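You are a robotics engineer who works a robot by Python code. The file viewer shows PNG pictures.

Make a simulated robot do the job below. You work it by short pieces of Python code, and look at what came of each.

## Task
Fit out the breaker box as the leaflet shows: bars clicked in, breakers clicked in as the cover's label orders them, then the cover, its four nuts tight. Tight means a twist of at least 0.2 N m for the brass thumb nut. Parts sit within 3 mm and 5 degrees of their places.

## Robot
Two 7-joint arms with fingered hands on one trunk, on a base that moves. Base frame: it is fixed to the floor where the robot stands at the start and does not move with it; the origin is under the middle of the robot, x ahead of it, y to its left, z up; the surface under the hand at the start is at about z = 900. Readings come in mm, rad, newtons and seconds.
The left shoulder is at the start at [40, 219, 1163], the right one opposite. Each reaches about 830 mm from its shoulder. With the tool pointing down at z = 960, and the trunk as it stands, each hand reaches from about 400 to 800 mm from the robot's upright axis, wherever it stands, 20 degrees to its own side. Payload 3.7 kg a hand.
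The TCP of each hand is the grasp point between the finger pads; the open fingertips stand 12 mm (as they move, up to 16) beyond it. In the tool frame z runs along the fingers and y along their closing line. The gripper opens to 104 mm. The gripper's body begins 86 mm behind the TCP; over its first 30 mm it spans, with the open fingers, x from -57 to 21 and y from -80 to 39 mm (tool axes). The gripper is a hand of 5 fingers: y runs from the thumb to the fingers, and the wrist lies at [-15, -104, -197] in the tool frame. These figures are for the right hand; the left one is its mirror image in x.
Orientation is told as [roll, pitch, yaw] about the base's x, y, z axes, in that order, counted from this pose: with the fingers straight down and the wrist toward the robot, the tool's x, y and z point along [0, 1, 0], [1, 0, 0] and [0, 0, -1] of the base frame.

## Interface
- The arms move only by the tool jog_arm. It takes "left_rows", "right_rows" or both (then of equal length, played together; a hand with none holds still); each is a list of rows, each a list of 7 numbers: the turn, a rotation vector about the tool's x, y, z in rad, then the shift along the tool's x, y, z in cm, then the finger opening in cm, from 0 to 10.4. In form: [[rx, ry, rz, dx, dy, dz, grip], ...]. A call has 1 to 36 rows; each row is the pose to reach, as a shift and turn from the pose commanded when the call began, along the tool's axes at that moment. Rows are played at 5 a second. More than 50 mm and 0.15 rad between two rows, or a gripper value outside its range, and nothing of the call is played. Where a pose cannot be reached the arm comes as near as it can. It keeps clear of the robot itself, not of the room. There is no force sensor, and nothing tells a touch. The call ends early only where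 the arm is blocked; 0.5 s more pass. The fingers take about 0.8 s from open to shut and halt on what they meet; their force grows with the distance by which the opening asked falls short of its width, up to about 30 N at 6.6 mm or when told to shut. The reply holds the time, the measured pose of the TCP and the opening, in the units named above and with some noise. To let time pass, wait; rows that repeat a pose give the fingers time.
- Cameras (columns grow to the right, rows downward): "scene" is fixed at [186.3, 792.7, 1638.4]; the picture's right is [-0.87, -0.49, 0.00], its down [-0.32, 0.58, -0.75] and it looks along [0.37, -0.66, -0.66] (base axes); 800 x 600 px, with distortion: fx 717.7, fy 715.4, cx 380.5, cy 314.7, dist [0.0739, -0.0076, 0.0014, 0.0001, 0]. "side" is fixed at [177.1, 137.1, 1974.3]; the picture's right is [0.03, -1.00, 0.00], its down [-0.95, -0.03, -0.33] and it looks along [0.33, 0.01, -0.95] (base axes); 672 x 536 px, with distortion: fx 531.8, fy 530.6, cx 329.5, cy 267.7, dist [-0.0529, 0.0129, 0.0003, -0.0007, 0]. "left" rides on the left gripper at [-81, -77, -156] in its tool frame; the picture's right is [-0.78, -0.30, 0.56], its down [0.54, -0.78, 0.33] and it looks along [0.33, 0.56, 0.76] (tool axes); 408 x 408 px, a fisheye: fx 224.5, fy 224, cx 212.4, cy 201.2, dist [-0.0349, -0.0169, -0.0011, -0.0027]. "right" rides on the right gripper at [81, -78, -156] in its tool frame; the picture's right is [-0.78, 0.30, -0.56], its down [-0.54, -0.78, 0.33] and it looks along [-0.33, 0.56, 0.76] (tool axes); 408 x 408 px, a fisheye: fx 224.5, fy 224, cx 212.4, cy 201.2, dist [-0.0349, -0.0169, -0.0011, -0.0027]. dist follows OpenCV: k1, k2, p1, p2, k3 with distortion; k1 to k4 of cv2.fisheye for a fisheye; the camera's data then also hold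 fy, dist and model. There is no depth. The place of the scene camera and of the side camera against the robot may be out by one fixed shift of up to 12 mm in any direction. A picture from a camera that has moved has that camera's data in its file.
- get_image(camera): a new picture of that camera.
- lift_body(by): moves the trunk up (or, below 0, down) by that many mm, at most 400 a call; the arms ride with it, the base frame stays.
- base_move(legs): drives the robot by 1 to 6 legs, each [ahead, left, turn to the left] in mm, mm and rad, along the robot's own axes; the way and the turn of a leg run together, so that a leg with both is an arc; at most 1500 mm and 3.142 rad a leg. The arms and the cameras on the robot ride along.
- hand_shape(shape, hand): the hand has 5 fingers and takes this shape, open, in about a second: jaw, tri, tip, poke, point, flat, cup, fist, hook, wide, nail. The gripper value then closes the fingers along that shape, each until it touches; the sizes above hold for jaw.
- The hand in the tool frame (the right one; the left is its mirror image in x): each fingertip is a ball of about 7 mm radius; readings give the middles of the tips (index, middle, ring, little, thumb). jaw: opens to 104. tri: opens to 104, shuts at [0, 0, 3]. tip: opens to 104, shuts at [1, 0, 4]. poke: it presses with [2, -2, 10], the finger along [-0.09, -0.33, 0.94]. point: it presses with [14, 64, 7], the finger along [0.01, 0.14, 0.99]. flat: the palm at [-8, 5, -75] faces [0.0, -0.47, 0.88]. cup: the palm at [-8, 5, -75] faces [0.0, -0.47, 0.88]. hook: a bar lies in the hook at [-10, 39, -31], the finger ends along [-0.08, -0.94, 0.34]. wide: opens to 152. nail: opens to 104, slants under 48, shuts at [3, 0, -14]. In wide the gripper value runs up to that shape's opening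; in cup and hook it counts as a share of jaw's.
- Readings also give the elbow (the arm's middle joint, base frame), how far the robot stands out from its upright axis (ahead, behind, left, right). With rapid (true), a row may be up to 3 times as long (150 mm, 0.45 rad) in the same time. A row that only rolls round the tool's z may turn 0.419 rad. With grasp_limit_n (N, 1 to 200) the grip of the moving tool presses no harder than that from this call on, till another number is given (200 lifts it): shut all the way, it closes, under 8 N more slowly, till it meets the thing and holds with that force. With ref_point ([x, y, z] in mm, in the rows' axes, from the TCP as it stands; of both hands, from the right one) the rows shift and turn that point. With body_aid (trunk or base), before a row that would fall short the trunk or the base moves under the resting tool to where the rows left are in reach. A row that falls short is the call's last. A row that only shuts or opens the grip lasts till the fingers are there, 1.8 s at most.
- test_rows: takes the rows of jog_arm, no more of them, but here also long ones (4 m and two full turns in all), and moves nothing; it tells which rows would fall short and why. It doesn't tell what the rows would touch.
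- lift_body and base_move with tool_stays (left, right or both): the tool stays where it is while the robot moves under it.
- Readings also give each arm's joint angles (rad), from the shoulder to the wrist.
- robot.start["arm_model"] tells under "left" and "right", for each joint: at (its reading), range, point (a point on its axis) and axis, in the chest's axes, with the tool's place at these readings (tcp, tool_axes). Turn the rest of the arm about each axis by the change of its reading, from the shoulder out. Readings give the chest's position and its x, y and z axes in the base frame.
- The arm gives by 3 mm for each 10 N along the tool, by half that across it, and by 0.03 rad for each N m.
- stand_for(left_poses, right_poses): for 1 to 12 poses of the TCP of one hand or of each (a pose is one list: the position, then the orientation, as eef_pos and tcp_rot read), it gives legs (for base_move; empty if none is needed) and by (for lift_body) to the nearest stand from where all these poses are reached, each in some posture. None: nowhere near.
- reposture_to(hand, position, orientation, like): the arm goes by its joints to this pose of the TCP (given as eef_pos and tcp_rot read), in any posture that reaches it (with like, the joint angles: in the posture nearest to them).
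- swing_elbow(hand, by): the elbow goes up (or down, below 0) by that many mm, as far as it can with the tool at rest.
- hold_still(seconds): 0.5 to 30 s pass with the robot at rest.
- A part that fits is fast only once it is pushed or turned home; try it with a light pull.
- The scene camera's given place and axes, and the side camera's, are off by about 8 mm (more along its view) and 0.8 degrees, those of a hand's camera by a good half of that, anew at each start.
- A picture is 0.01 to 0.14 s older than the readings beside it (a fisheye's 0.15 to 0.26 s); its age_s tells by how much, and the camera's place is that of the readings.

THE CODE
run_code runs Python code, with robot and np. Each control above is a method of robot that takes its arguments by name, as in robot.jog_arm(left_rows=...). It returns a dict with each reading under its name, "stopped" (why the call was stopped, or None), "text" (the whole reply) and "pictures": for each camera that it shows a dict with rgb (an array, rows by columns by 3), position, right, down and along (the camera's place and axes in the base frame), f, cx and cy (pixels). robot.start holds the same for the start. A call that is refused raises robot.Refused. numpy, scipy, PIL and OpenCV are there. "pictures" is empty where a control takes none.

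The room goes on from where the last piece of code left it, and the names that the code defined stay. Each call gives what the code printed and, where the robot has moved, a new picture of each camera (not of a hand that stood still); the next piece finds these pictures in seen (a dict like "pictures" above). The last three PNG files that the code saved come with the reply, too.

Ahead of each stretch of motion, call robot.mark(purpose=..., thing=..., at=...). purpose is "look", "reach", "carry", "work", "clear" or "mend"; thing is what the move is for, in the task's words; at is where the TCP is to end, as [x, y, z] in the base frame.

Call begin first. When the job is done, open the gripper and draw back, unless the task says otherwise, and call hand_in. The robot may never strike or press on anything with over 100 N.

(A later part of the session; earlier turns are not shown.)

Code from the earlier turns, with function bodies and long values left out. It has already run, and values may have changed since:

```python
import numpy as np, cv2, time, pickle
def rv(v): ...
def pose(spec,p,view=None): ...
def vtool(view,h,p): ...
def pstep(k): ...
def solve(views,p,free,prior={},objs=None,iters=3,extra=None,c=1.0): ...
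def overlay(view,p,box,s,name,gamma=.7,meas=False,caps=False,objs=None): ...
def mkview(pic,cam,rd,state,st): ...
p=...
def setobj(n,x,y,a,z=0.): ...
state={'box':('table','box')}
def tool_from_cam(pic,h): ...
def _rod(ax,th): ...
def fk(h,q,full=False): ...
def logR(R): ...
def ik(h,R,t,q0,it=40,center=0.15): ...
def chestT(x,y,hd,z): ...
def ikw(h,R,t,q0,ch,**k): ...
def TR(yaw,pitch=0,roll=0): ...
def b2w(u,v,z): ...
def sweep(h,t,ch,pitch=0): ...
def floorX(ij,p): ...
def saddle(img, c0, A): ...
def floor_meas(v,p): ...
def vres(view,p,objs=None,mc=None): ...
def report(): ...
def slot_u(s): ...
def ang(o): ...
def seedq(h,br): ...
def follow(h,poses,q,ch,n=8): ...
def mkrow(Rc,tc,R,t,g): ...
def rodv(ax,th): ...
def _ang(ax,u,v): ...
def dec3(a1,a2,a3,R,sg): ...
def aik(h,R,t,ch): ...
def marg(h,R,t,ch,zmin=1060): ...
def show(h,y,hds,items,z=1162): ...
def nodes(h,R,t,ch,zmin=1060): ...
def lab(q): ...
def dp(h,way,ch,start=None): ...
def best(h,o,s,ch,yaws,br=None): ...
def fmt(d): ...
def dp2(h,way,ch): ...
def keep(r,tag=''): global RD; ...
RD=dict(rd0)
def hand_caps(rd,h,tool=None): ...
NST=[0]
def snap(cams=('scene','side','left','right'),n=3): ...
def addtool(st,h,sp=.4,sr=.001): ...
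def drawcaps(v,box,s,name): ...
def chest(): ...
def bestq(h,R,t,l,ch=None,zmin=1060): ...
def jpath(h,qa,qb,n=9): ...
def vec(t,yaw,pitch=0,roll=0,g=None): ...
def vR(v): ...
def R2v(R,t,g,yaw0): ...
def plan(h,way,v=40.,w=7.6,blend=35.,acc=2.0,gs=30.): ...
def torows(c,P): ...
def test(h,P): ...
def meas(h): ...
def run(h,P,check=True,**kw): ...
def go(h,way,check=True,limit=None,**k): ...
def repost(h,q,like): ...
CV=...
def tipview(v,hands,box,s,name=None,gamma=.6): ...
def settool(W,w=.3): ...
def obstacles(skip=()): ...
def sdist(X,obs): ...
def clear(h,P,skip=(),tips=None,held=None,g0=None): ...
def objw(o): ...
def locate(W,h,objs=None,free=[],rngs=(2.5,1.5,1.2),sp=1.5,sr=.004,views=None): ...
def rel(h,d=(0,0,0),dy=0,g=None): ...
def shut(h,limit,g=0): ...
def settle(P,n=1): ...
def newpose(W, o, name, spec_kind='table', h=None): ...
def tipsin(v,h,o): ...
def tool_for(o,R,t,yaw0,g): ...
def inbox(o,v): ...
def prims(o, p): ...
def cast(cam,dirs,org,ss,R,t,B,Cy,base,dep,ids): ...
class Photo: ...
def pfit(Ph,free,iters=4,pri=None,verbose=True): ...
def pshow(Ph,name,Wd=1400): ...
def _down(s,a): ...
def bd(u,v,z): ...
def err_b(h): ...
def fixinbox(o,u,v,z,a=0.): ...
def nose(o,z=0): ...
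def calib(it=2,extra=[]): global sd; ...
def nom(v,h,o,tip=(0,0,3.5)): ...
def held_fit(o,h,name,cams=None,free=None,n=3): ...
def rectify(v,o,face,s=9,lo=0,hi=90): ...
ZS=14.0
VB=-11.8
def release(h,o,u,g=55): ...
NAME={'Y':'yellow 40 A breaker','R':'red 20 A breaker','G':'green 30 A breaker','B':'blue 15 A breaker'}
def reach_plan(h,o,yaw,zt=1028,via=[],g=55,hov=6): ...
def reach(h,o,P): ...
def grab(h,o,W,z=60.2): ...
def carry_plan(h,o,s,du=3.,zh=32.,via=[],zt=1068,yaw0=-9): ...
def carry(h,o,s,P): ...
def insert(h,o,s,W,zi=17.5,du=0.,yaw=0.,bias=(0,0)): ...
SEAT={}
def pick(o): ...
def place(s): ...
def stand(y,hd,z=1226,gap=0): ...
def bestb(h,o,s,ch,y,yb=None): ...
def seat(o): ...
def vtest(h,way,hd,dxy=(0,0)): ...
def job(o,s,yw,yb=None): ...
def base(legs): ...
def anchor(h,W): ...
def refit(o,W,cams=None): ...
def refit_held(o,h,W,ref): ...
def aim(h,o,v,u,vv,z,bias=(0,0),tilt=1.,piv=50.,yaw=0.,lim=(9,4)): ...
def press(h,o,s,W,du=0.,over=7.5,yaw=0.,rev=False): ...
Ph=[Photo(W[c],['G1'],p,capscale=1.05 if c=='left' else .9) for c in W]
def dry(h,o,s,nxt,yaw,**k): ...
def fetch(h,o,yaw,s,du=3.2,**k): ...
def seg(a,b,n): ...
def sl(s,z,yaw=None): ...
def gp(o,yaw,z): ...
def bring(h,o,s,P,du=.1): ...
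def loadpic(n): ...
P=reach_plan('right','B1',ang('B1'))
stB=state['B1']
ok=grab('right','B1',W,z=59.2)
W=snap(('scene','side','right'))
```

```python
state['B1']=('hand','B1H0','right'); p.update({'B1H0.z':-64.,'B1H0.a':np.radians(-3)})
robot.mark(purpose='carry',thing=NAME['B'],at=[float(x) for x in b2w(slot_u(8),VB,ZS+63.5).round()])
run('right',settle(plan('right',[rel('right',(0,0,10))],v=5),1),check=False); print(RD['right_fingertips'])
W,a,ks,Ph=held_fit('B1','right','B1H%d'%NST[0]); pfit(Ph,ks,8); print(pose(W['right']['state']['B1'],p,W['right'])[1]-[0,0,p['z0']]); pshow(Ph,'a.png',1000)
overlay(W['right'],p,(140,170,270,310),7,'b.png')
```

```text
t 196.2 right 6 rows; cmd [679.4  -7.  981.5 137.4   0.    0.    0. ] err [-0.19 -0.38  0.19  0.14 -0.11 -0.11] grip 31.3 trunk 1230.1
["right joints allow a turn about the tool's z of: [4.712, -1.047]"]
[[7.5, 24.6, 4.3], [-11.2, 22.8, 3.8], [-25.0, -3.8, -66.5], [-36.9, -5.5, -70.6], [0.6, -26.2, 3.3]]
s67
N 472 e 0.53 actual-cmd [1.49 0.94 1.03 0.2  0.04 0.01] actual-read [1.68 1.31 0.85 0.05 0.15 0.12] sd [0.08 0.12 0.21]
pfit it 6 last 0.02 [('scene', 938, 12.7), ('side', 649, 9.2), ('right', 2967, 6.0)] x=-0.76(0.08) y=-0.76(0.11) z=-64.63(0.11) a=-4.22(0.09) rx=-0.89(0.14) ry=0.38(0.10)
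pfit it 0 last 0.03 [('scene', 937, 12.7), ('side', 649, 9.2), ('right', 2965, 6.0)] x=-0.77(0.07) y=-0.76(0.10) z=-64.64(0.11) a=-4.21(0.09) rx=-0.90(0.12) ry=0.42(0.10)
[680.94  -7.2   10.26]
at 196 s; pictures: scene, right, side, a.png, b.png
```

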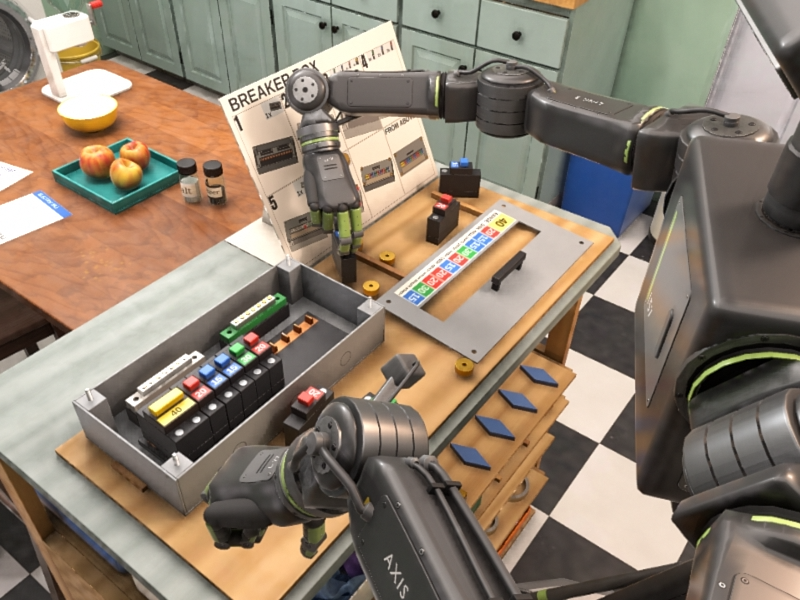

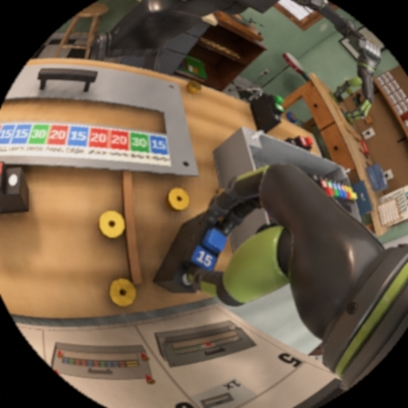

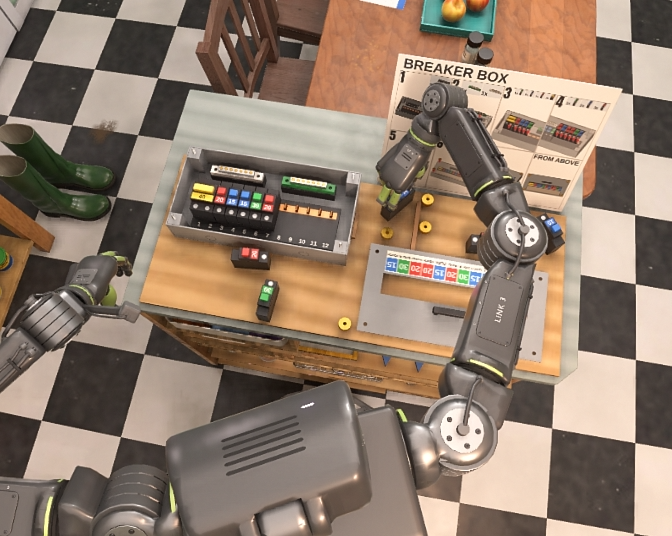

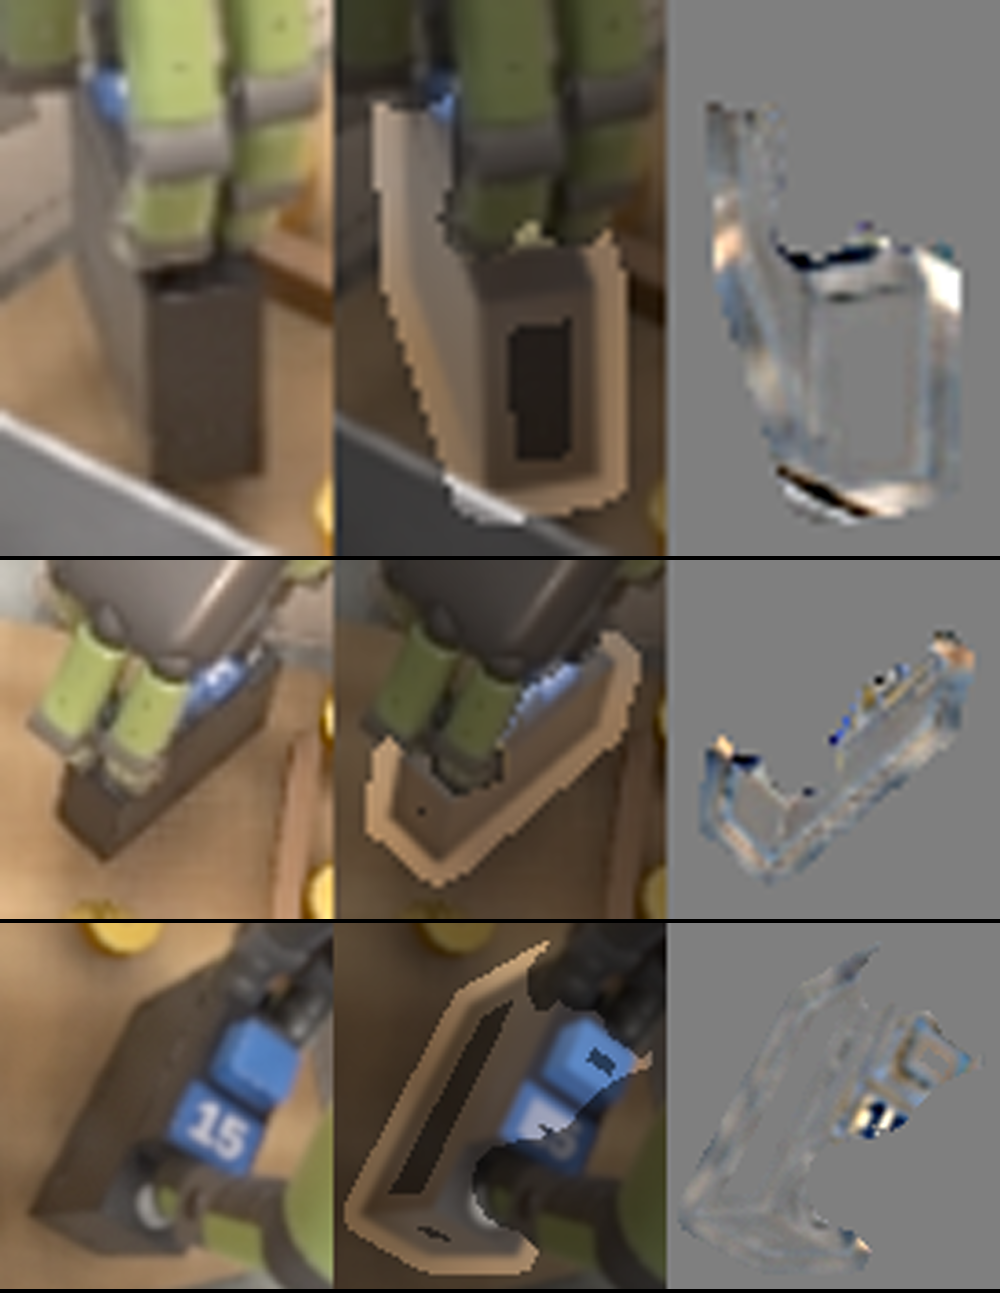

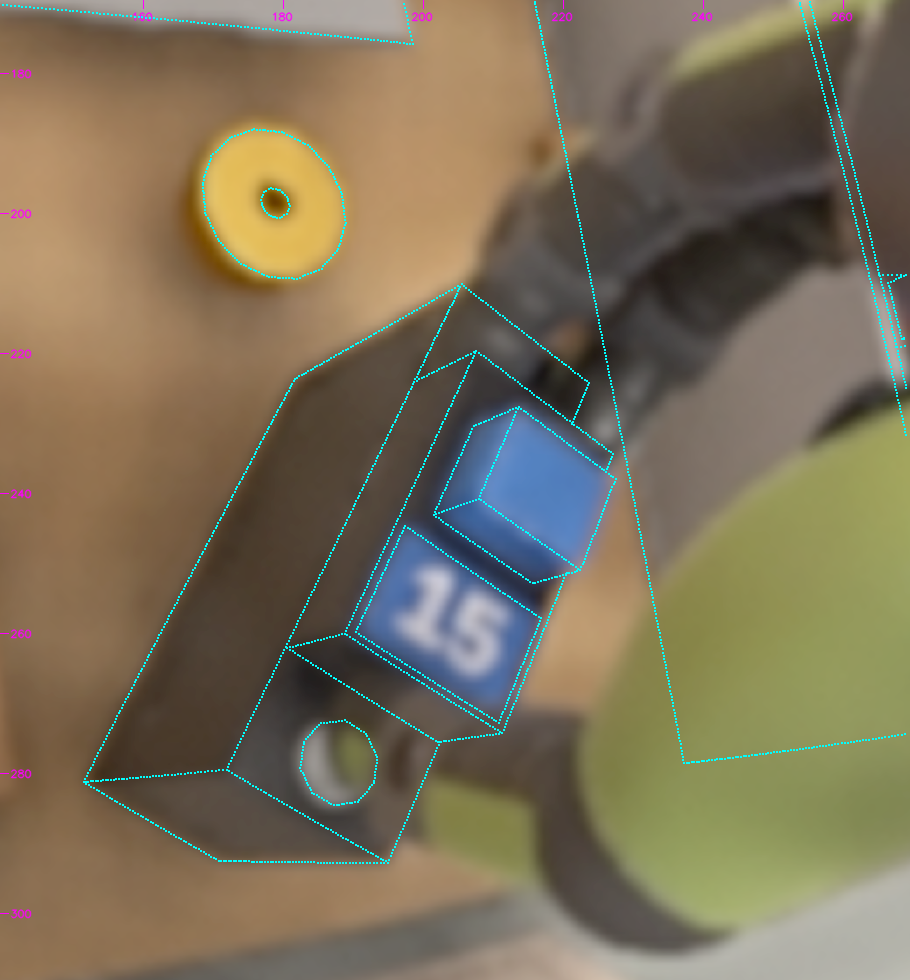

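```python
def span(h):
    t=np.array(RD[h+'_fingertips']); return (t[0,1]+t[1,1])/2-t[4,1]
def bring(h,o,s,P,du=.1):
    W=carry(h,o,s,P); assert 46<span(h)<57,'LOST'
    x,e=inbox(o,W[h]); print('slot',slot_u(s))
    assert abs(x[0]-slot_u(s))<6 and abs(x[1]-VB)<4 and np.abs(e).max()<3 and 29<x[2]<36
    W=insert(h,o,s,W,du=du); print(RD[h+'_fingertips']); overlay(W[h],p,(100,130,320,330),4.5,'b.png'); return W
P=carry_plan('right','B1',8,du=3.4); clear('right',P,held='B1'); print(test('right',P)); print(P[[0,1,2,3,-1]].round(1))
W=bring('right','B1',8,P)
```

```text
clear(25 rows): HELD-R3 4.8@23, idx3-R3 9.4@23, HELD-box 9.9@23
every row is in reach
[[ 679.4   -7.   990.8  137.2    0.     0.     0. ]
 [ 679.4   -7.  1015.7  136.6    0.     0.     0. ]
 [ 679.4   -7.  1046.8  135.9    0.     0.     0. ]
 [ 678.1    3.  1066.5  129.7   -0.    -0.     0. ]
 [ 649.2  235.9 1004.    -4.9   -0.9   -0.5    0. ]]
t 202.2 right 25 rows; cmd [ 649.2  235.9 1004.    -4.9   -0.9   -0.5    0. ] err [-0.41 -0.48 -0.29  0.05 -0.17 -0.43] grip 30.1 trunk 1231.7
["right joints allow a turn about the tool's z of: [1.745, -2.793]"]
[[7.9, 24.3, 4.4], [-8.3, 23.6, 3.6], [-25.0, -3.8, -66.5], [-36.9, -5.5, -70.6], [0.1, -26.9, 2.9]] [1.665, 0.351, -1.787, 1.653, 0.977, -1.457, 1.716] [506.7, -55.6, 1254.2]
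s68
N 777 e 0.53 actual-cmd [-1.35  0.88  0.53  0.15 -0.18 -0.34] actual-read [-0.93  1.36  0.83  0.1  -0.02  0.09] sd [0.06 0.06 0.08]
pfit it 6 last 0.10 [('scene', 1823, 11.7), ('side', 0, 0.0), ('right', 3117, 6.8)] x=-2.12(0.14) y=-1.54(0.12) z=-63.37(0.16) a=-1.82(0.14) rx=-0.22(0.12) ry=0.75(0.13)
B1 in box: uvz [ 40.1  -15.12  33.47] rot [ 0.85 -0.04  2.54]
B1 in box: uvz [ 40.1  -15.12  33.47] rot [ 0.85 -0.04  2.54]
slot 38.099999999999994
corr [ 4.4   1.1  -5.   -2.54  0.85  0.06  0.  ]
t 203.7 right 7 rows; cmd [653.6 237.  988.   -7.4  -0.   -0.4   0. ] err [ 0.19  0.33 -0.39  0.24  0.07 -0.33] grip 30.1 trunk 1231.7
["right joints allow a turn about the tool's z of: [1.571, -2.618]"]
[-0.35  0.14 -0.39]
s69
N 859 e 0.54 actual-cmd [-0.45  1.08  1.05  0.46 -0.   -0.32] actual-read [-0.64  0.76  1.44  0.22 -0.08  0.01] sd [0.05 0.05 0.07]
pfit it 6 last 0.09 [('side', 0, 0.0), ('scene', 1393, 12.5), ('right', 2533, 7.0)] x=-2.51(0.21) y=-1.15(0.14) z=-64.09(0.18) a=-1.24(0.17) rx=-0.14(0.16) ry=1.32(0.17)
B1 in box: uvz [ 37.51 -10.81  17.27] rot [-0.1   0.59  0.89]
[[7.9, 24.3, 4.4], [-8.3, 23.6, 3.6], [-25.0, -3.8, -66.5], [-36.9, -5.5, -70.6], [0.1, -26.9, 2.9]]
at 204 s; pictures: scene, right, side, a.png, b.png
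```

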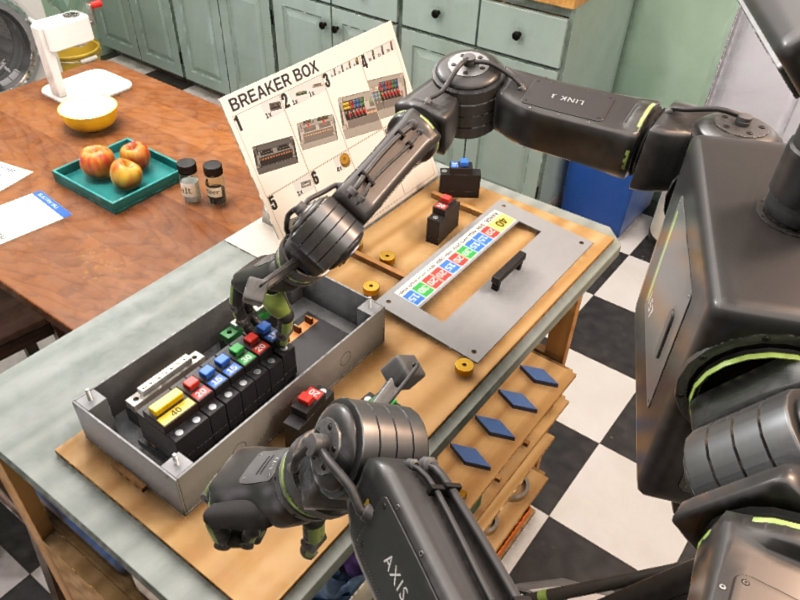

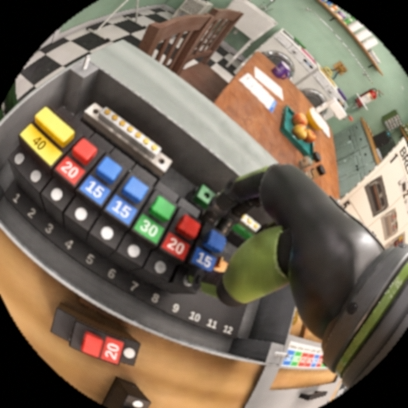

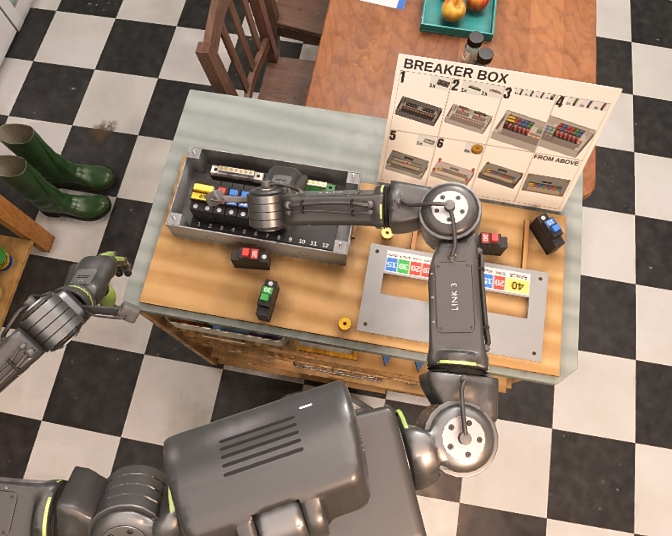

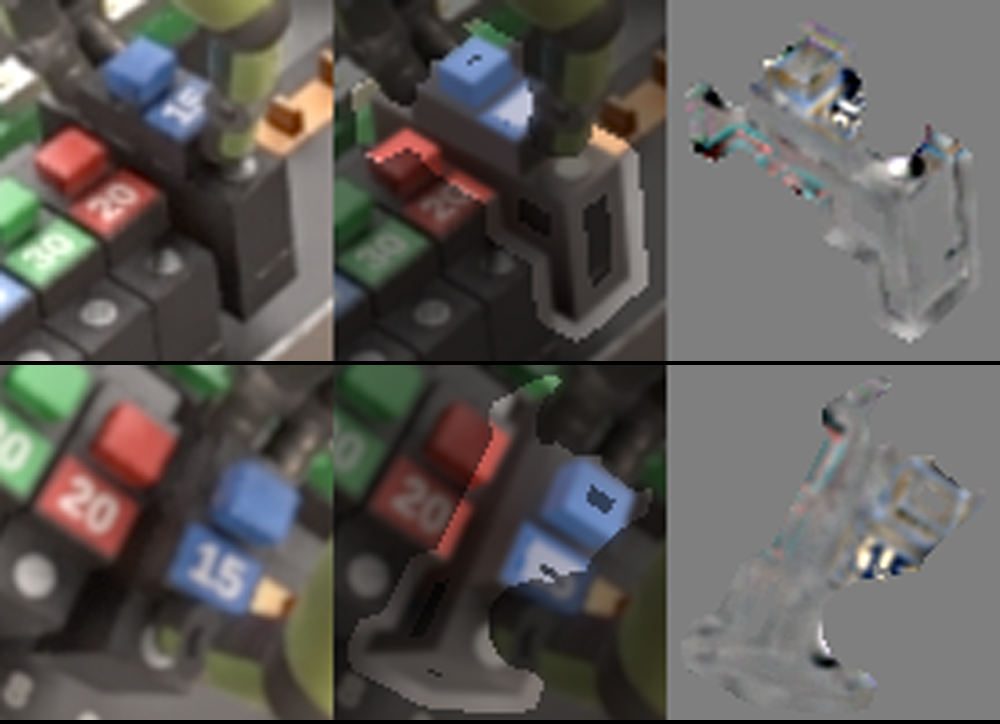

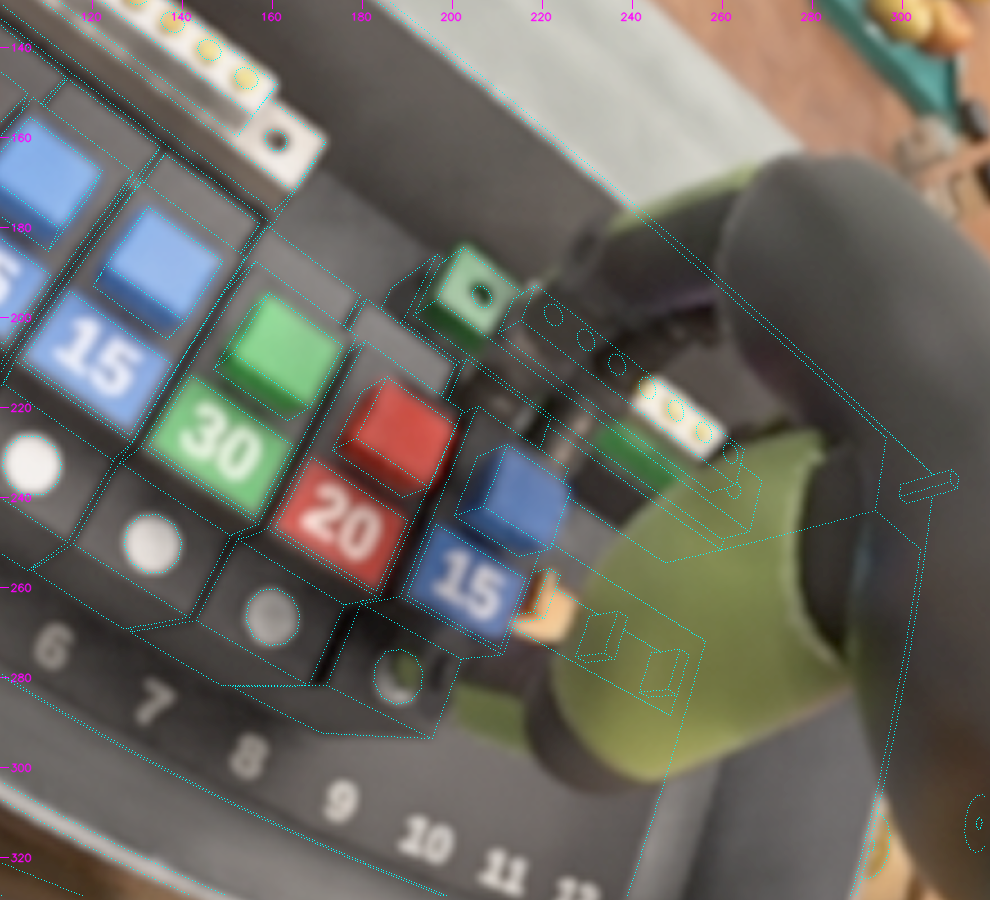

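```python
W,ok=press('right','B1',8,W); print(ok,RD['right_fingertips'])
dry('right','B1',8,'R2',ang('R2'))
```

```text
B1 in box: uvz [ 37.51 -10.81  17.27] rot [-0.1   0.59  0.89]
corr [-1.12  0.12 -1.   -0.89  0.   -0.    0.  ]
t 205.0 right 6 rows; cmd [652.5 237.1 977.2  -8.3  -0.   -0.4   0. ] err [ 0.81  1.1   7.88  0.33 -0.21  0.13] grip 30.8 trunk 1231.2
["right joints allow a turn about the tool's z of: [1.571, -2.618]"]
pressed [-1.22  0.63  7.88]
s70
N 917 e 0.58 actual-cmd [-0.44  2.13  8.08  0.24 -0.44  0.18] actual-read [-1.25  1.03  0.2  -0.09 -0.23  0.05] sd [0.04 0.05 0.07]
hand height over board 77.66, push 26.9 N
t 206.3 right 6 rows; cmd [652.5 237.1 987.9  -8.3  -0.   -0.4   0. ] err [ 0.61  1.8  -2.3   0.61 -0.16  0.02] grip 30.8 trunk 1232.0
["right joints allow a turn about the tool's z of: [1.571, -2.793]"]
s71
N 888 e 0.54 actual-cmd [-0.45  2.42 -1.95  0.7  -0.14 -0.05] actual-read [-1.06  0.62  0.35  0.09  0.01 -0.06] sd [0.04 0.05 0.07]
pfit it 6 last 0.20 [('side', 0, 0.0), ('scene', 1289, 12.9), ('right', 2317, 6.4)] x=-2.33(0.15) y=-1.73(0.16) z=-64.09(0.19) a=-1.26(0.19) rx=-0.76(0.16) ry=2.30(0.13)
B1 in box: uvz [ 36.12 -12.56  14.19] rot [-0.6   1.84  0.21]
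rise 0.65 pull 6.5 N
top at [ 37.89 -11.99  14.16] slot 38.099999999999994
True [[7.9, 24.3, 4.4], [-11.9, 22.5, 3.5], [-25.0, -3.8, -66.5], [-36.9, -5.5, -70.6], [-0.2, -26.9, 3.5]]
clear(16 rows): mid3-R2 6.8@14, thumb3-R2 8.0@14, idx3-R2 8.0@14, thumb3-B1 11.4@0, mid3-B1 11.5@0, idx3-B1 12.0@0
every row is in reach
16 [[ 652.5  237.1  998.7   -7.4   -0.    -0.3   55. ]
 [ 630.4  250.3 1027.2   13.6    0.     0.    55. ]
 [ 602.2  267.2 1026.1   37.7    0.     0.    55. ]
 [ 545.2  301.4  984.5   86.5    0.     0.    55. ]
 [ 545.2  301.4  976.6   86.5    0.     0.    55. ]]
at 206 s; pictures: scene, side
```

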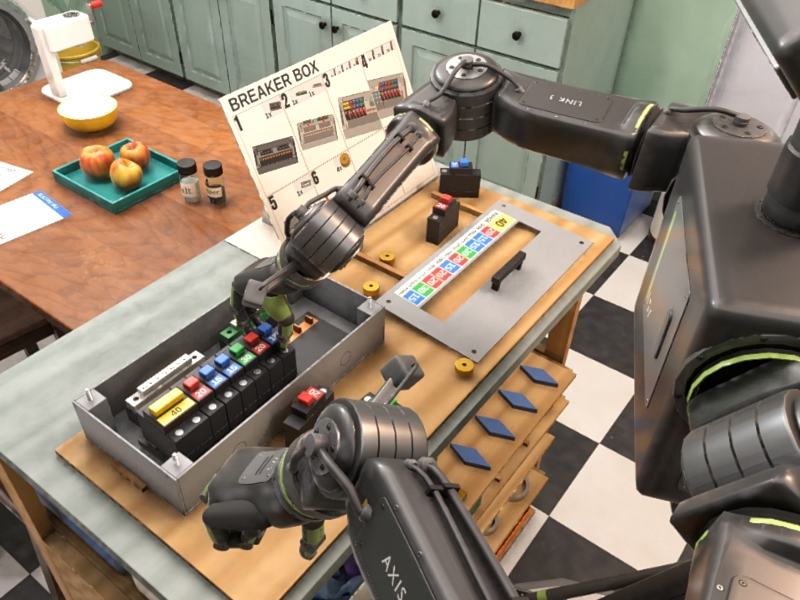

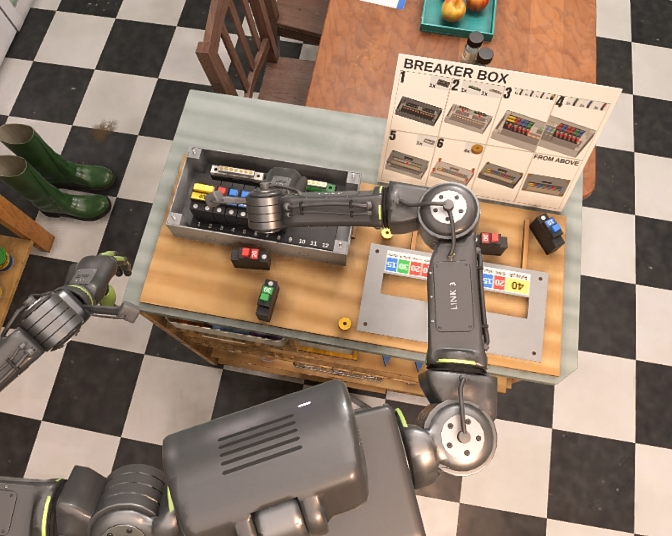

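```python
def fetch(h,o,yaw,s,du=3.4,z=60.7,**k):
    P=reach_plan(h,o,yaw,**k); W0=reach(h,o,P)
    x,dy,Rb=nom(W0[h],h,o); assert np.abs(x[:2]).max()<4 and abs(dy)<3 and 62<x[2]<72
    ok=grab(h,o,W0,z=z); assert ok
    robot.mark(purpose='carry',thing=NAME[o[0]],at=[float(x) for x in b2w(slot_u(s),VB,ZS+63.5).round()])
    run(h,[rel(h,(0,0,d)) for d in(3,8,12,12)],check=False); print(RD[h+'_fingertips']); assert 46<span(h)<57,'LOST'
    W,a,ks,Ph=held_fit(o,h,o+'H%d'%NST[0]); print('above board',pose(W[h]['state'][o],p,W[h])[1][2]-p['z0']); overlay(W[h],p,(100,130,320,330),4.5,'a.png')
    P=carry_plan(h,o,s,du=du); clear(h,P,held=o); print(test(h,P)); return W0,P
release('right','B1',slot_u(8)); seat('B1')
W0,P=fetch('right','R2',ang('R2'),9)
refit('B1',W0);
```

```text
t 207.7 right 1 rows; cmd [652.5 237.1 986.9  -8.3  -0.   -0.4  55. ] err [-0.99 -0.2   0.1  -0.02 -0.04 -0.16] grip 55.2 trunk 1231.3
["right joints allow a turn about the tool's z of: [1.571, -2.618]"]
t 211.9 right 16 rows; cmd [545.2 301.4 976.6  86.5   0.    0.   55. ] err [ 0.91  0.37 -1.45 -0.03  0.23  0.  ] grip 55.1 trunk 1228.3
["right joints allow a turn about the tool's z of: [3.142, -2.618]"]
[[8.6, 34.5, 3.4], [-8.3, 34.8, 3.5], [-24.4, -7.4, -56.1], [-37.3, -8.7, -61.7], [-0.1, -36.2, 2.7]] [1.548, 0.461, -1.712, 1.686, 1.56, -0.778, -0.051] [501.5, -89.8, 1222.2]
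s72
N 374 e 0.37 actual-cmd [ 0.33  1.41 -1.26  0.09  0.01 -0.14] actual-read [-0.59  1.05  0.19  0.11 -0.22 -0.14] sd [0.06 0.08 0.17]
nominal (array([-0.95,  1.56, 64.24]), np.float64(0.08594477291215454))
t 212.9 right 3 rows; cmd [546.1 300.  973.1  86.4   0.    0.   55. ] err [ 0.45  0.28 -0.4   0.06  0.23  0.11] grip 55.1 trunk 1228.3
["right joints allow a turn about the tool's z of: [3.142, -2.618]"]
t 214.4 right 1 rows; cmd [546.1 300.  973.1  86.4   0.    0.    0. ] err [ 0.45  0.18 -0.2   0.06  0.23  0.11] grip 33.2 trunk 1228.3
["right joints allow a turn about the tool's z of: [3.142, -2.618]"]
[[9.4, 25.1, 4.2], [-10.3, 25.3, 4.0], [-25.0, -6.6, -60.0], [-35.5, -8.7, -66.0], [-0.3, -26.6, 2.5]]
tip span 51.800000000000004
t 215.4 right 4 rows; cmd [546.1 300.  985.1  86.4   0.    0.    0. ] err [ 0.95  0.48 -0.6   0.06  0.23  0.  ] grip 31.7 trunk 1228.3
["right joints allow a turn about the tool's z of: [3.142, -2.618]"]
[[7.8, 23.4, 4.5], [-10.0, 24.0, 4.1], [-24.8, -5.0, -64.6], [-37.7, -6.6, -70.0], [-0.3, -26.6, 2.5]]
s73
N 312 e 0.35 actual-cmd [ 0.09  0.73 -2.14  0.16 -0.   -0.11] actual-read [-0.86  0.25 -1.53  0.1  -0.23 -0.11] sd [0.08 0.09 0.2 ]
pfit it 4 last 0.03 [('scene', 364, 15.5), ('side', 694, 12.0), ('right', 3049, 5.8)] x=1.63(0.08) y=0.10(0.13) z=-65.18(0.10) a=-0.39(0.10) rx=0.40(0.13) ry=-0.64(0.08)
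above board 10.143664282444433
clear(19 rows): HELD-B1 5.1@17, idx3-B1 9.9@17, HELD-box 9.9@17, HELD-R3 13.0@11
every row is in reach
pfit it 6 last 0.10 [('scene', 250, 5.6), ('side', 0, 0.0), ('right', 2304, 5.8)] x=37.86(0.09) y=-11.16(0.14) z=14.35(0.11) a=-0.77(0.14) rx=1.06(0.11) ry=0.38(0.10)
at 215 s; pictures: scene, right, side, a.png
```

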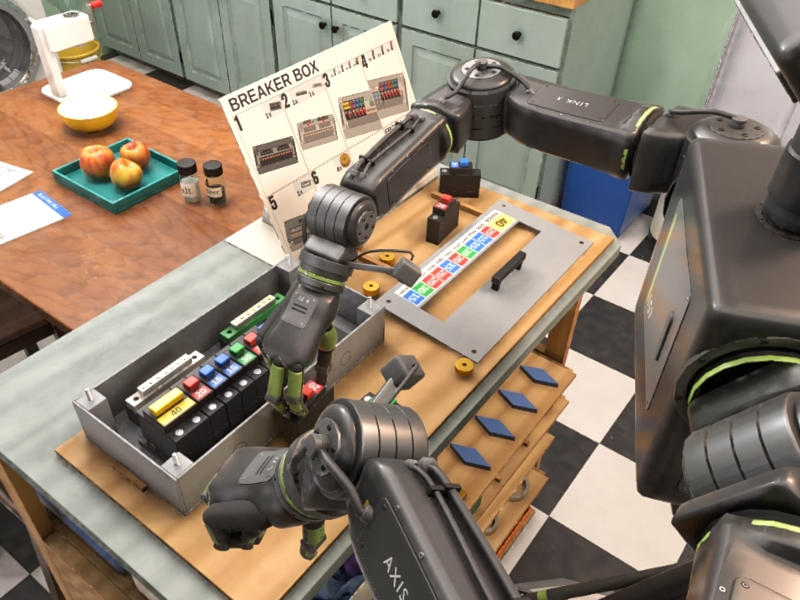

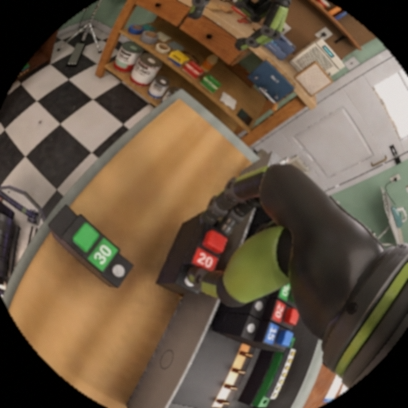

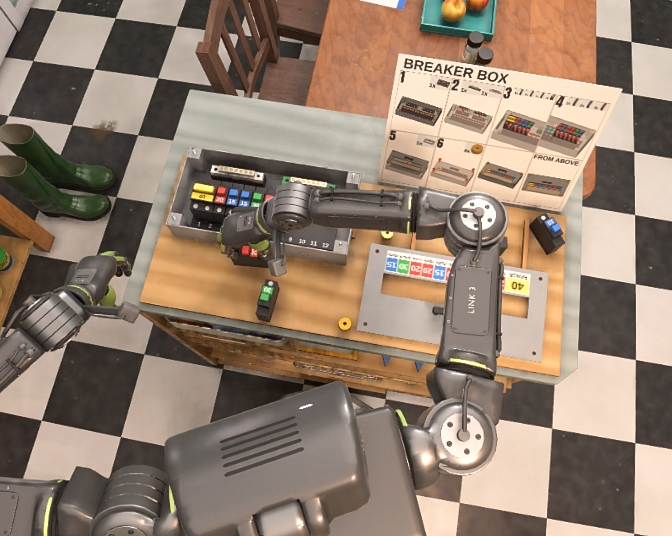

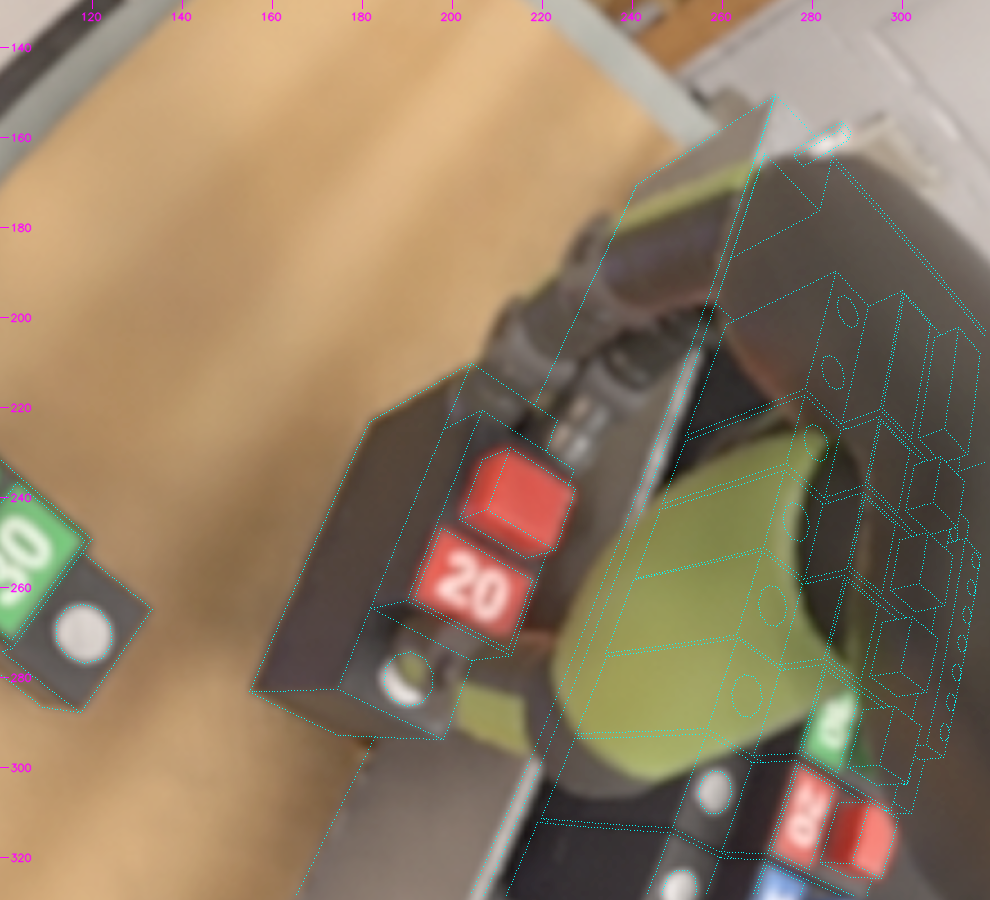

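```python
p['B1F.y']=-11.7; p['B1F.rx']=.007; p['B1F.a']=-.005
W=bring('right','R2',9,P)
```

```text
t 219.6 right 19 rows; cmd [ 645.9  211.8 1004.5   -8.7    0.4    0.6    0. ] err [-0.41  0.06  0.86  0.26  0.01 -0.01] grip 30.9 trunk 1229.3
["right joints allow a turn about the tool's z of: [1.92, -2.967]"]
[[9.0, 24.4, 3.9], [-8.1, 25.5, 4.1], [-25.3, -3.9, -65.8], [-36.6, -6.4, -70.7], [-0.3, -26.6, 2.5]] [1.738, 0.408, -1.869, 1.714, 1.045, -1.415, 1.801] [504.0, -75.1, 1270.2]
s74
N 723 e 0.53 actual-cmd [-1.14  0.6  -0.26  0.34 -0.03  0.01] actual-read [-0.72  0.53 -1.12  0.09 -0.04  0.03] sd [0.07 0.07 0.09]
pfit it 6 last 0.19 [('scene', 1743, 12.7), ('side', 0, 0.0), ('right', 2992, 6.0)] x=-1.43(0.17) y=0.05(0.11) z=-65.19(0.14) a=1.08(0.15) rx=0.51(0.12) ry=1.11(0.16)
R2 in box: uvz [ 63.62 -14.26  31.47] rot [0.16 1.77 1.82]
R2 in box: uvz [ 63.62 -14.26  31.47] rot [0.16 1.77 1.82]
slot 63.5
corr [ 2.84  1.56 -2.92 -1.83  0.11 -1.78  0.  ]
t 221.2 right 7 rows; cmd [648.7 213.4 990.6 -10.5   0.5  -1.1   0. ] err [-0.75  0.2  -2.02 -0.21  0.01 -0.24] grip 31.0 trunk 1229.8
["right joints allow a turn about the tool's z of: [1.745, -2.967]"]
[-0.08 -0.77 -2.02]
s75
N 916 e 0.53 actual-cmd [-0.68  0.96 -0.72 -0.02  0.1  -0.15] actual-read [0.07 0.77 1.3  0.19 0.09 0.09] sd [0.05 0.06 0.08]
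pfit it 6 last 0.35 [('side', 0, 0.0), ('scene', 1287, 12.0), ('right', 2325, 6.5)] x=-3.11(0.23) y=-0.33(0.25) z=-65.35(0.20) a=0.91(0.18) rx=0.24(0.21) ry=2.30(0.20)
R2 in box: uvz [ 61.69 -11.9   16.85] rot [-0.38  1.03 -0.56]
[[9.0, 24.4, 3.9], [-7.9, 23.7, 4.5], [-25.3, -3.9, -65.8], [-36.6, -6.4, -70.7], [0.9, -25.8, 3.2]]
at 221 s; pictures: scene, right, side, a.png, b.png
```

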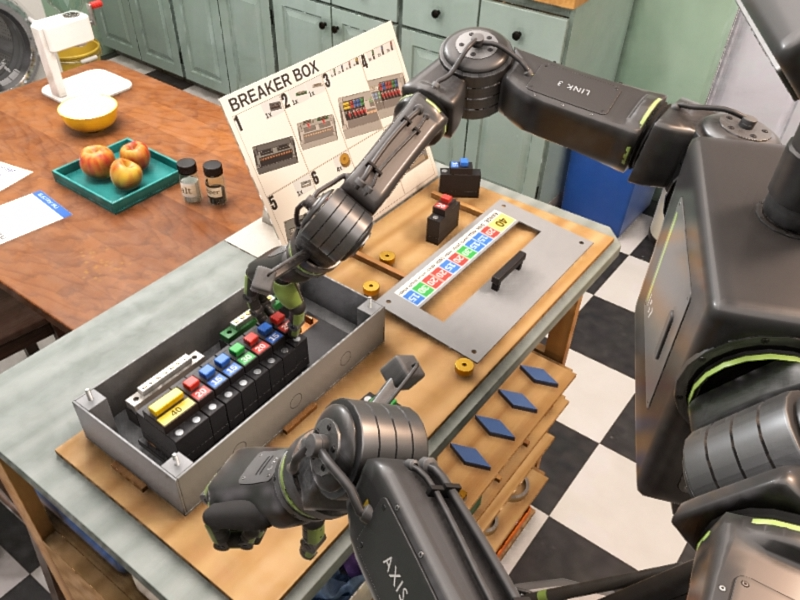

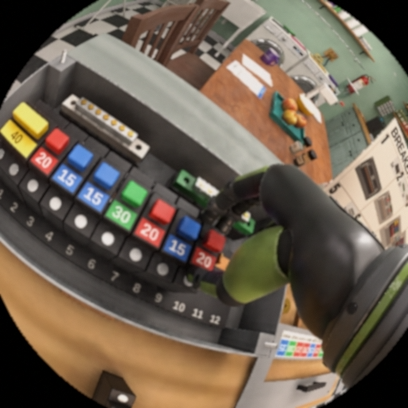

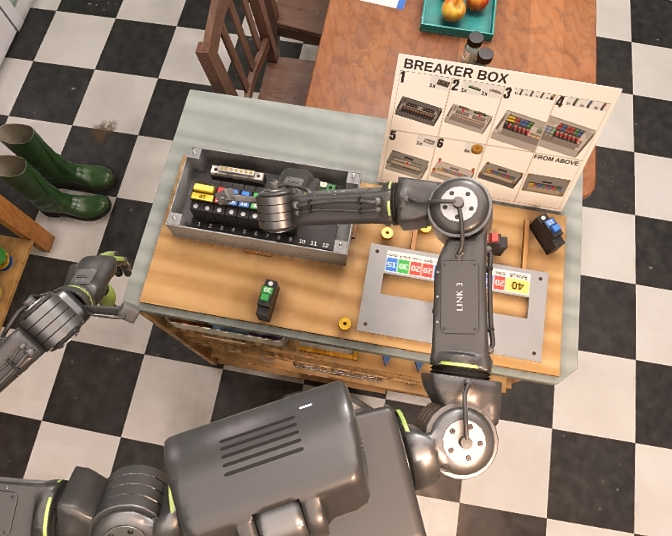

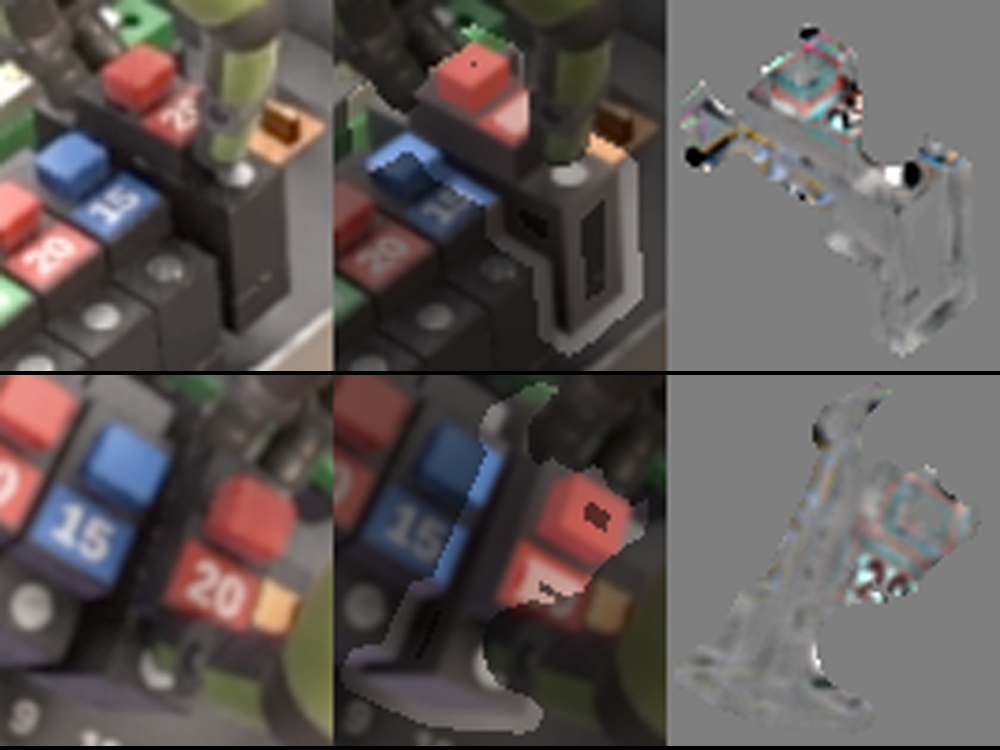

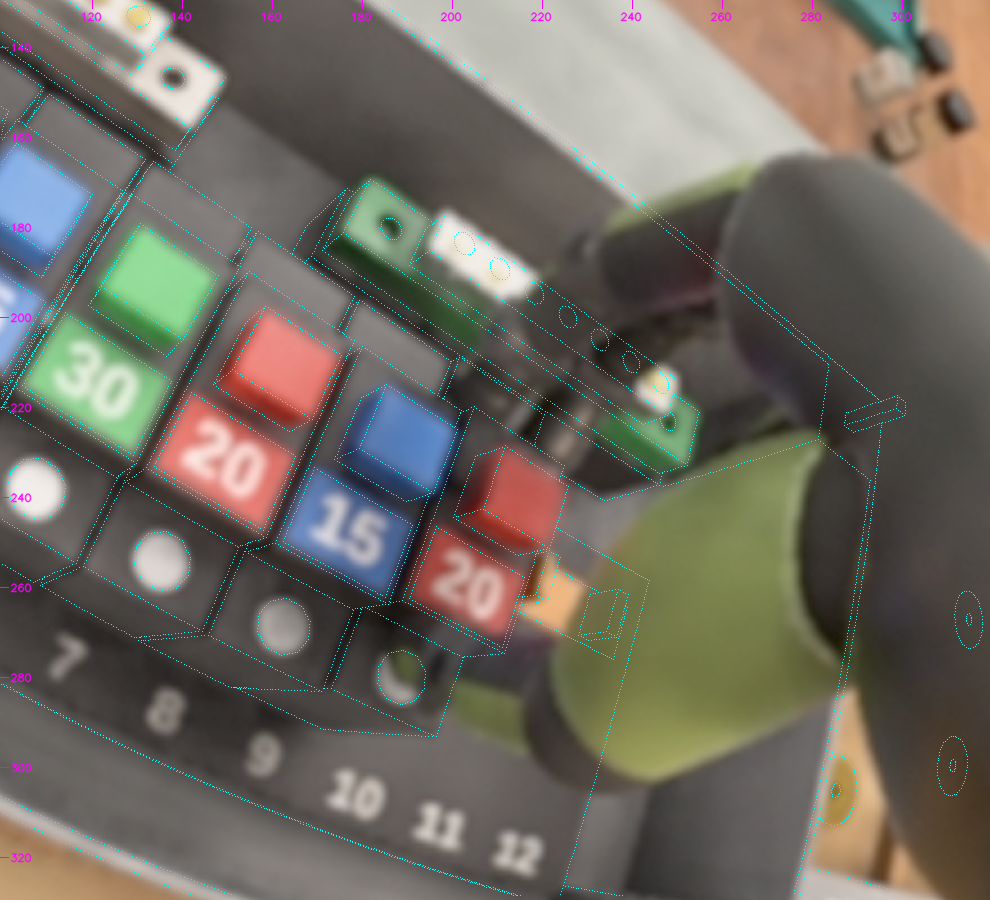

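```python
def press(h,o,s,W,du=0.,over=7.5,yaw=0.):
    robot.mark(purpose='work',thing=NAME[o[0]]+': press home',at=[float(x) for x in b2w(slot_u(s),VB,ZS+63.5).round()])
    x,e=inbox(o,W[h]); z=x[2]; ex=ZS-p[state[o][1]+'.z']
    q1=aim(h,o,W[h],slot_u(s)+du,VB,z-min(1,z-14.5),bias=(e[0],e[1]),tilt=0,piv=55,yaw=yaw,lim=(3,2)); q2=q1.copy(); q2[2]=CV[h][2]-(z-ZS+over); print('corr',(q1-CV[h]).round(2))
    run(h,settle(plan(h,[q1,q2],v=4.5,w=1.5,blend=.5),1),check=False); e=err_b(h); print('pressed',e)
    W1=snap((h,),2); settool(W1); a=locate(W1,h,objs=[k for k in state if k!=o]); zs=a[2]
    print('hand height over board %.2f (expected %.2f), push %.1f N'%(zs-p['z0'],ex,(zs-CV[h][2])/.3))
    if not ex-2.8<zs-p['z0']<ex+.9: print('NOT AT SEAT?'); return W1,False
    q=CV[h].copy(); q[2]=zs+2.6
    run(h,settle(plan(h,[q],v=7),2),check=False)
    W,a,ks,Ph=held_fit(o,h,o+'H%d'%NST[0],cams=('side','scene',h)); x,e=inbox(o,W[h]); print('rise %.2f pull %.1f N'%(a[2]-zs,(CV[h][2]-a[2])/.3))
    c=x+rv(np.radians([e[0],e[1],0]))@[0,0,55]-[0,0,55]; print('top at',c.round(2),'slot',slot_u(s))
    SEAT[o]=(c,e); return W,(a[2]-zs<1.3 and x[2]<15.)
W,ok=press('right','R2',9,W); print(ok,RD['right_fingertips'])
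dry('right','R2',9,'R4',ang('R4'))
```

```text
R2 in box: uvz [ 61.69 -11.9   16.85] rot [-0.38  1.03 -0.56]
corr [-0.37 -0.76 -0.99  0.55  0.    0.    0.  ]
t 222.5 right 6 rows; cmd [648.4 212.6 980.3 -10.    0.5  -1.1   0. ] err [ 0.92  0.15  6.43 -0.25 -0.22  0.04] grip 30.9 trunk 1228.4
["right joints allow a turn about the tool's z of: [1.745, -2.793]"]
pressed [-0.3   0.89  6.43]
s76
N 935 e 0.57 actual-cmd [-0.86  1.48  6.82 -0.06 -0.3   0.03] actual-read [-1.78  1.32  0.39  0.19 -0.08 -0.01] sd [0.04 0.05 0.07]
hand height over board 79.44 (expected 79.35), push 22.7 N
t 223.8 right 6 rows; cmd [648.4 212.6 989.7 -10.    0.5  -1.1   0. ] err [-0.98  0.35 -2.29  0.04  0.07 -0.13] grip 30.8 trunk 1230.1
["right joints allow a turn about the tool's z of: [1.745, -2.967]"]
s77
N 942 e 0.56 actual-cmd [-0.92  1.16 -1.74  0.02  0.07 -0.21] actual-read [ 0.06  0.81  0.55 -0.02  0.   -0.08] sd [0.04 0.05 0.08]
pfit it 6 last 0.14 [('side', 0, 0.0), ('scene', 1268, 12.5), ('right', 2312, 6.4)] x=-3.58(0.19) y=-0.25(0.18) z=-65.07(0.19) a=0.54(0.19) rx=0.62(0.18) ry=2.39(0.17)
R2 in box: uvz [ 61.94 -12.31  15.17] rot [ 0.04  1.05 -0.32]
rise 0.86 pull 5.8 N
top at [ 62.95 -12.34  15.16] slot 63.5
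False [[9.0, 24.4, 3.9], [-7.9, 23.7, 4.5], [-25.3, -3.9, -65.8], [-36.6, -6.4, -70.7], [0.4, -27.0, 2.6]]
clear(16 rows): mid3-R4 7.9@14, idx3-R4 8.5@14, thumb3-R4 8.9@14, mid3-R2 11.8@0, thumb3-R2 13.0@0, idx3-R2 13.0@0
every row is in reach
16 [[ 648.4  212.6  999.9  -10.8    0.4   -0.8   55. ]
 [ 636.2  129.1 1027.2  -29.5    0.     0.    55. ]
 [ 620.    18.3 1026.1  -51.5    0.     0.    55. ]
 [ 588.9 -194.8  984.1  -93.7    0.     0.    55. ]
 [ 588.9 -194.8  976.6  -93.7    0.     0.    55. ]]
at 224 s; pictures: scene, side
```

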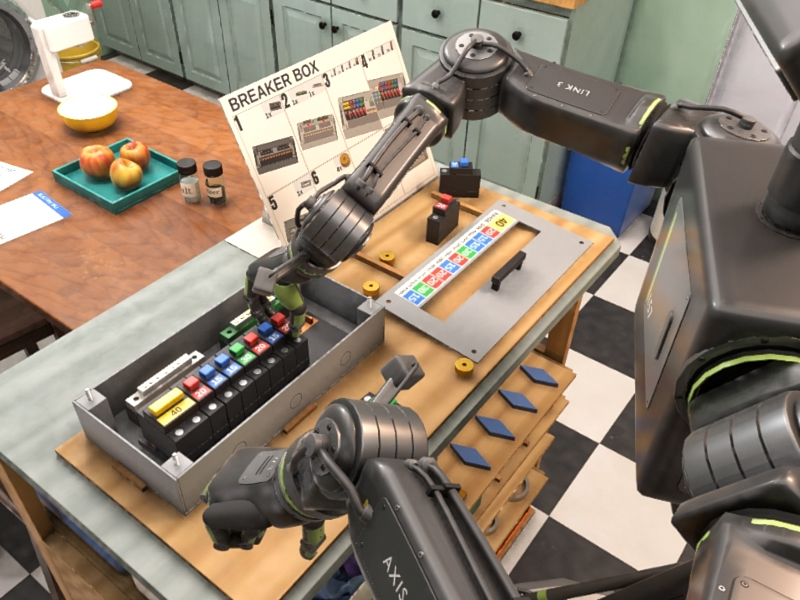

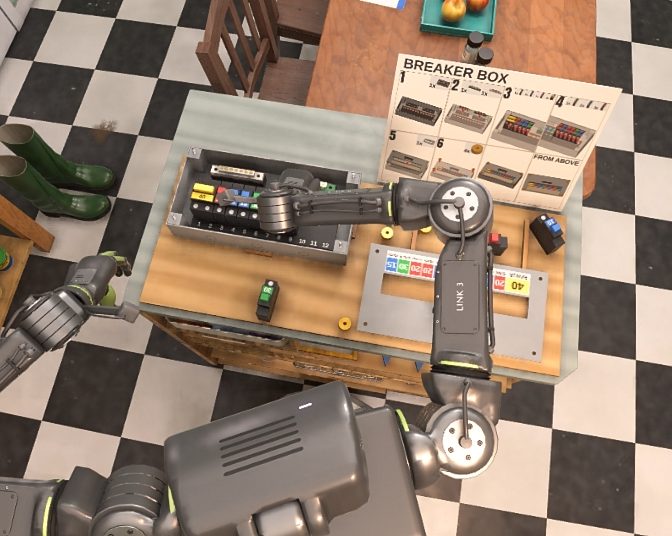

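```python
robot.mark(purpose='work',thing=NAME['R']+': check with a light pull',at=[float(x) for x in (CV['right'][:3]+[0,0,2]).round()])
z0_=vtool(W['right'],'right',p)[1][2]
run('right',[rel('right',(0,0,1.2)),rel('right',(0,0,2)),rel('right',(0,0,2))],check=False)
W,a,ks,Ph=held_fit('R2','right','R2H%d'%NST[0],cams=('side','scene','right')); x,e=inbox('R2',W['right']); print('rise',a[2]-z0_,RD['right_fingertips'])
overlay(W['scene'],p,(230,290,330,390),9,'a.png')
```

```text
t 224.5 right 3 rows; cmd [648.4 212.6 991.7 -10.    0.5  -1.1   0. ] err [-0.98  0.35 -3.89  0.04  0.18 -0.24] grip 30.9 trunk 1228.6
["right joints allow a turn about the tool's z of: [1.745, -2.967]"]
s78
N 912 e 0.54 actual-cmd [-0.89  1.47 -3.56  0.02  0.16 -0.23] actual-read [ 0.09  1.11  0.33 -0.02 -0.02  0.01] sd [0.04 0.05 0.08]
pfit it 6 last 0.16 [('side', 0, 0.0), ('scene', 1276, 13.2), ('right', 2335, 6.4)] x=-3.50(0.21) y=-0.33(0.19) z=-65.29(0.18) a=0.61(0.18) rx=0.55(0.17) ry=2.59(0.18)
R2 in box: uvz [ 61.74 -12.51  15.14] rot [-0.13  1.23 -0.25]
rise 0.17957559976866833 [[9.0, 24.4, 3.9], [-7.9, 23.7, 4.5], [-25.3, -3.9, -65.8], [-36.6, -6.4, -70.7], [0.4, -27.0, 2.6]]
at 225 s; pictures: scene, side, a.png
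```

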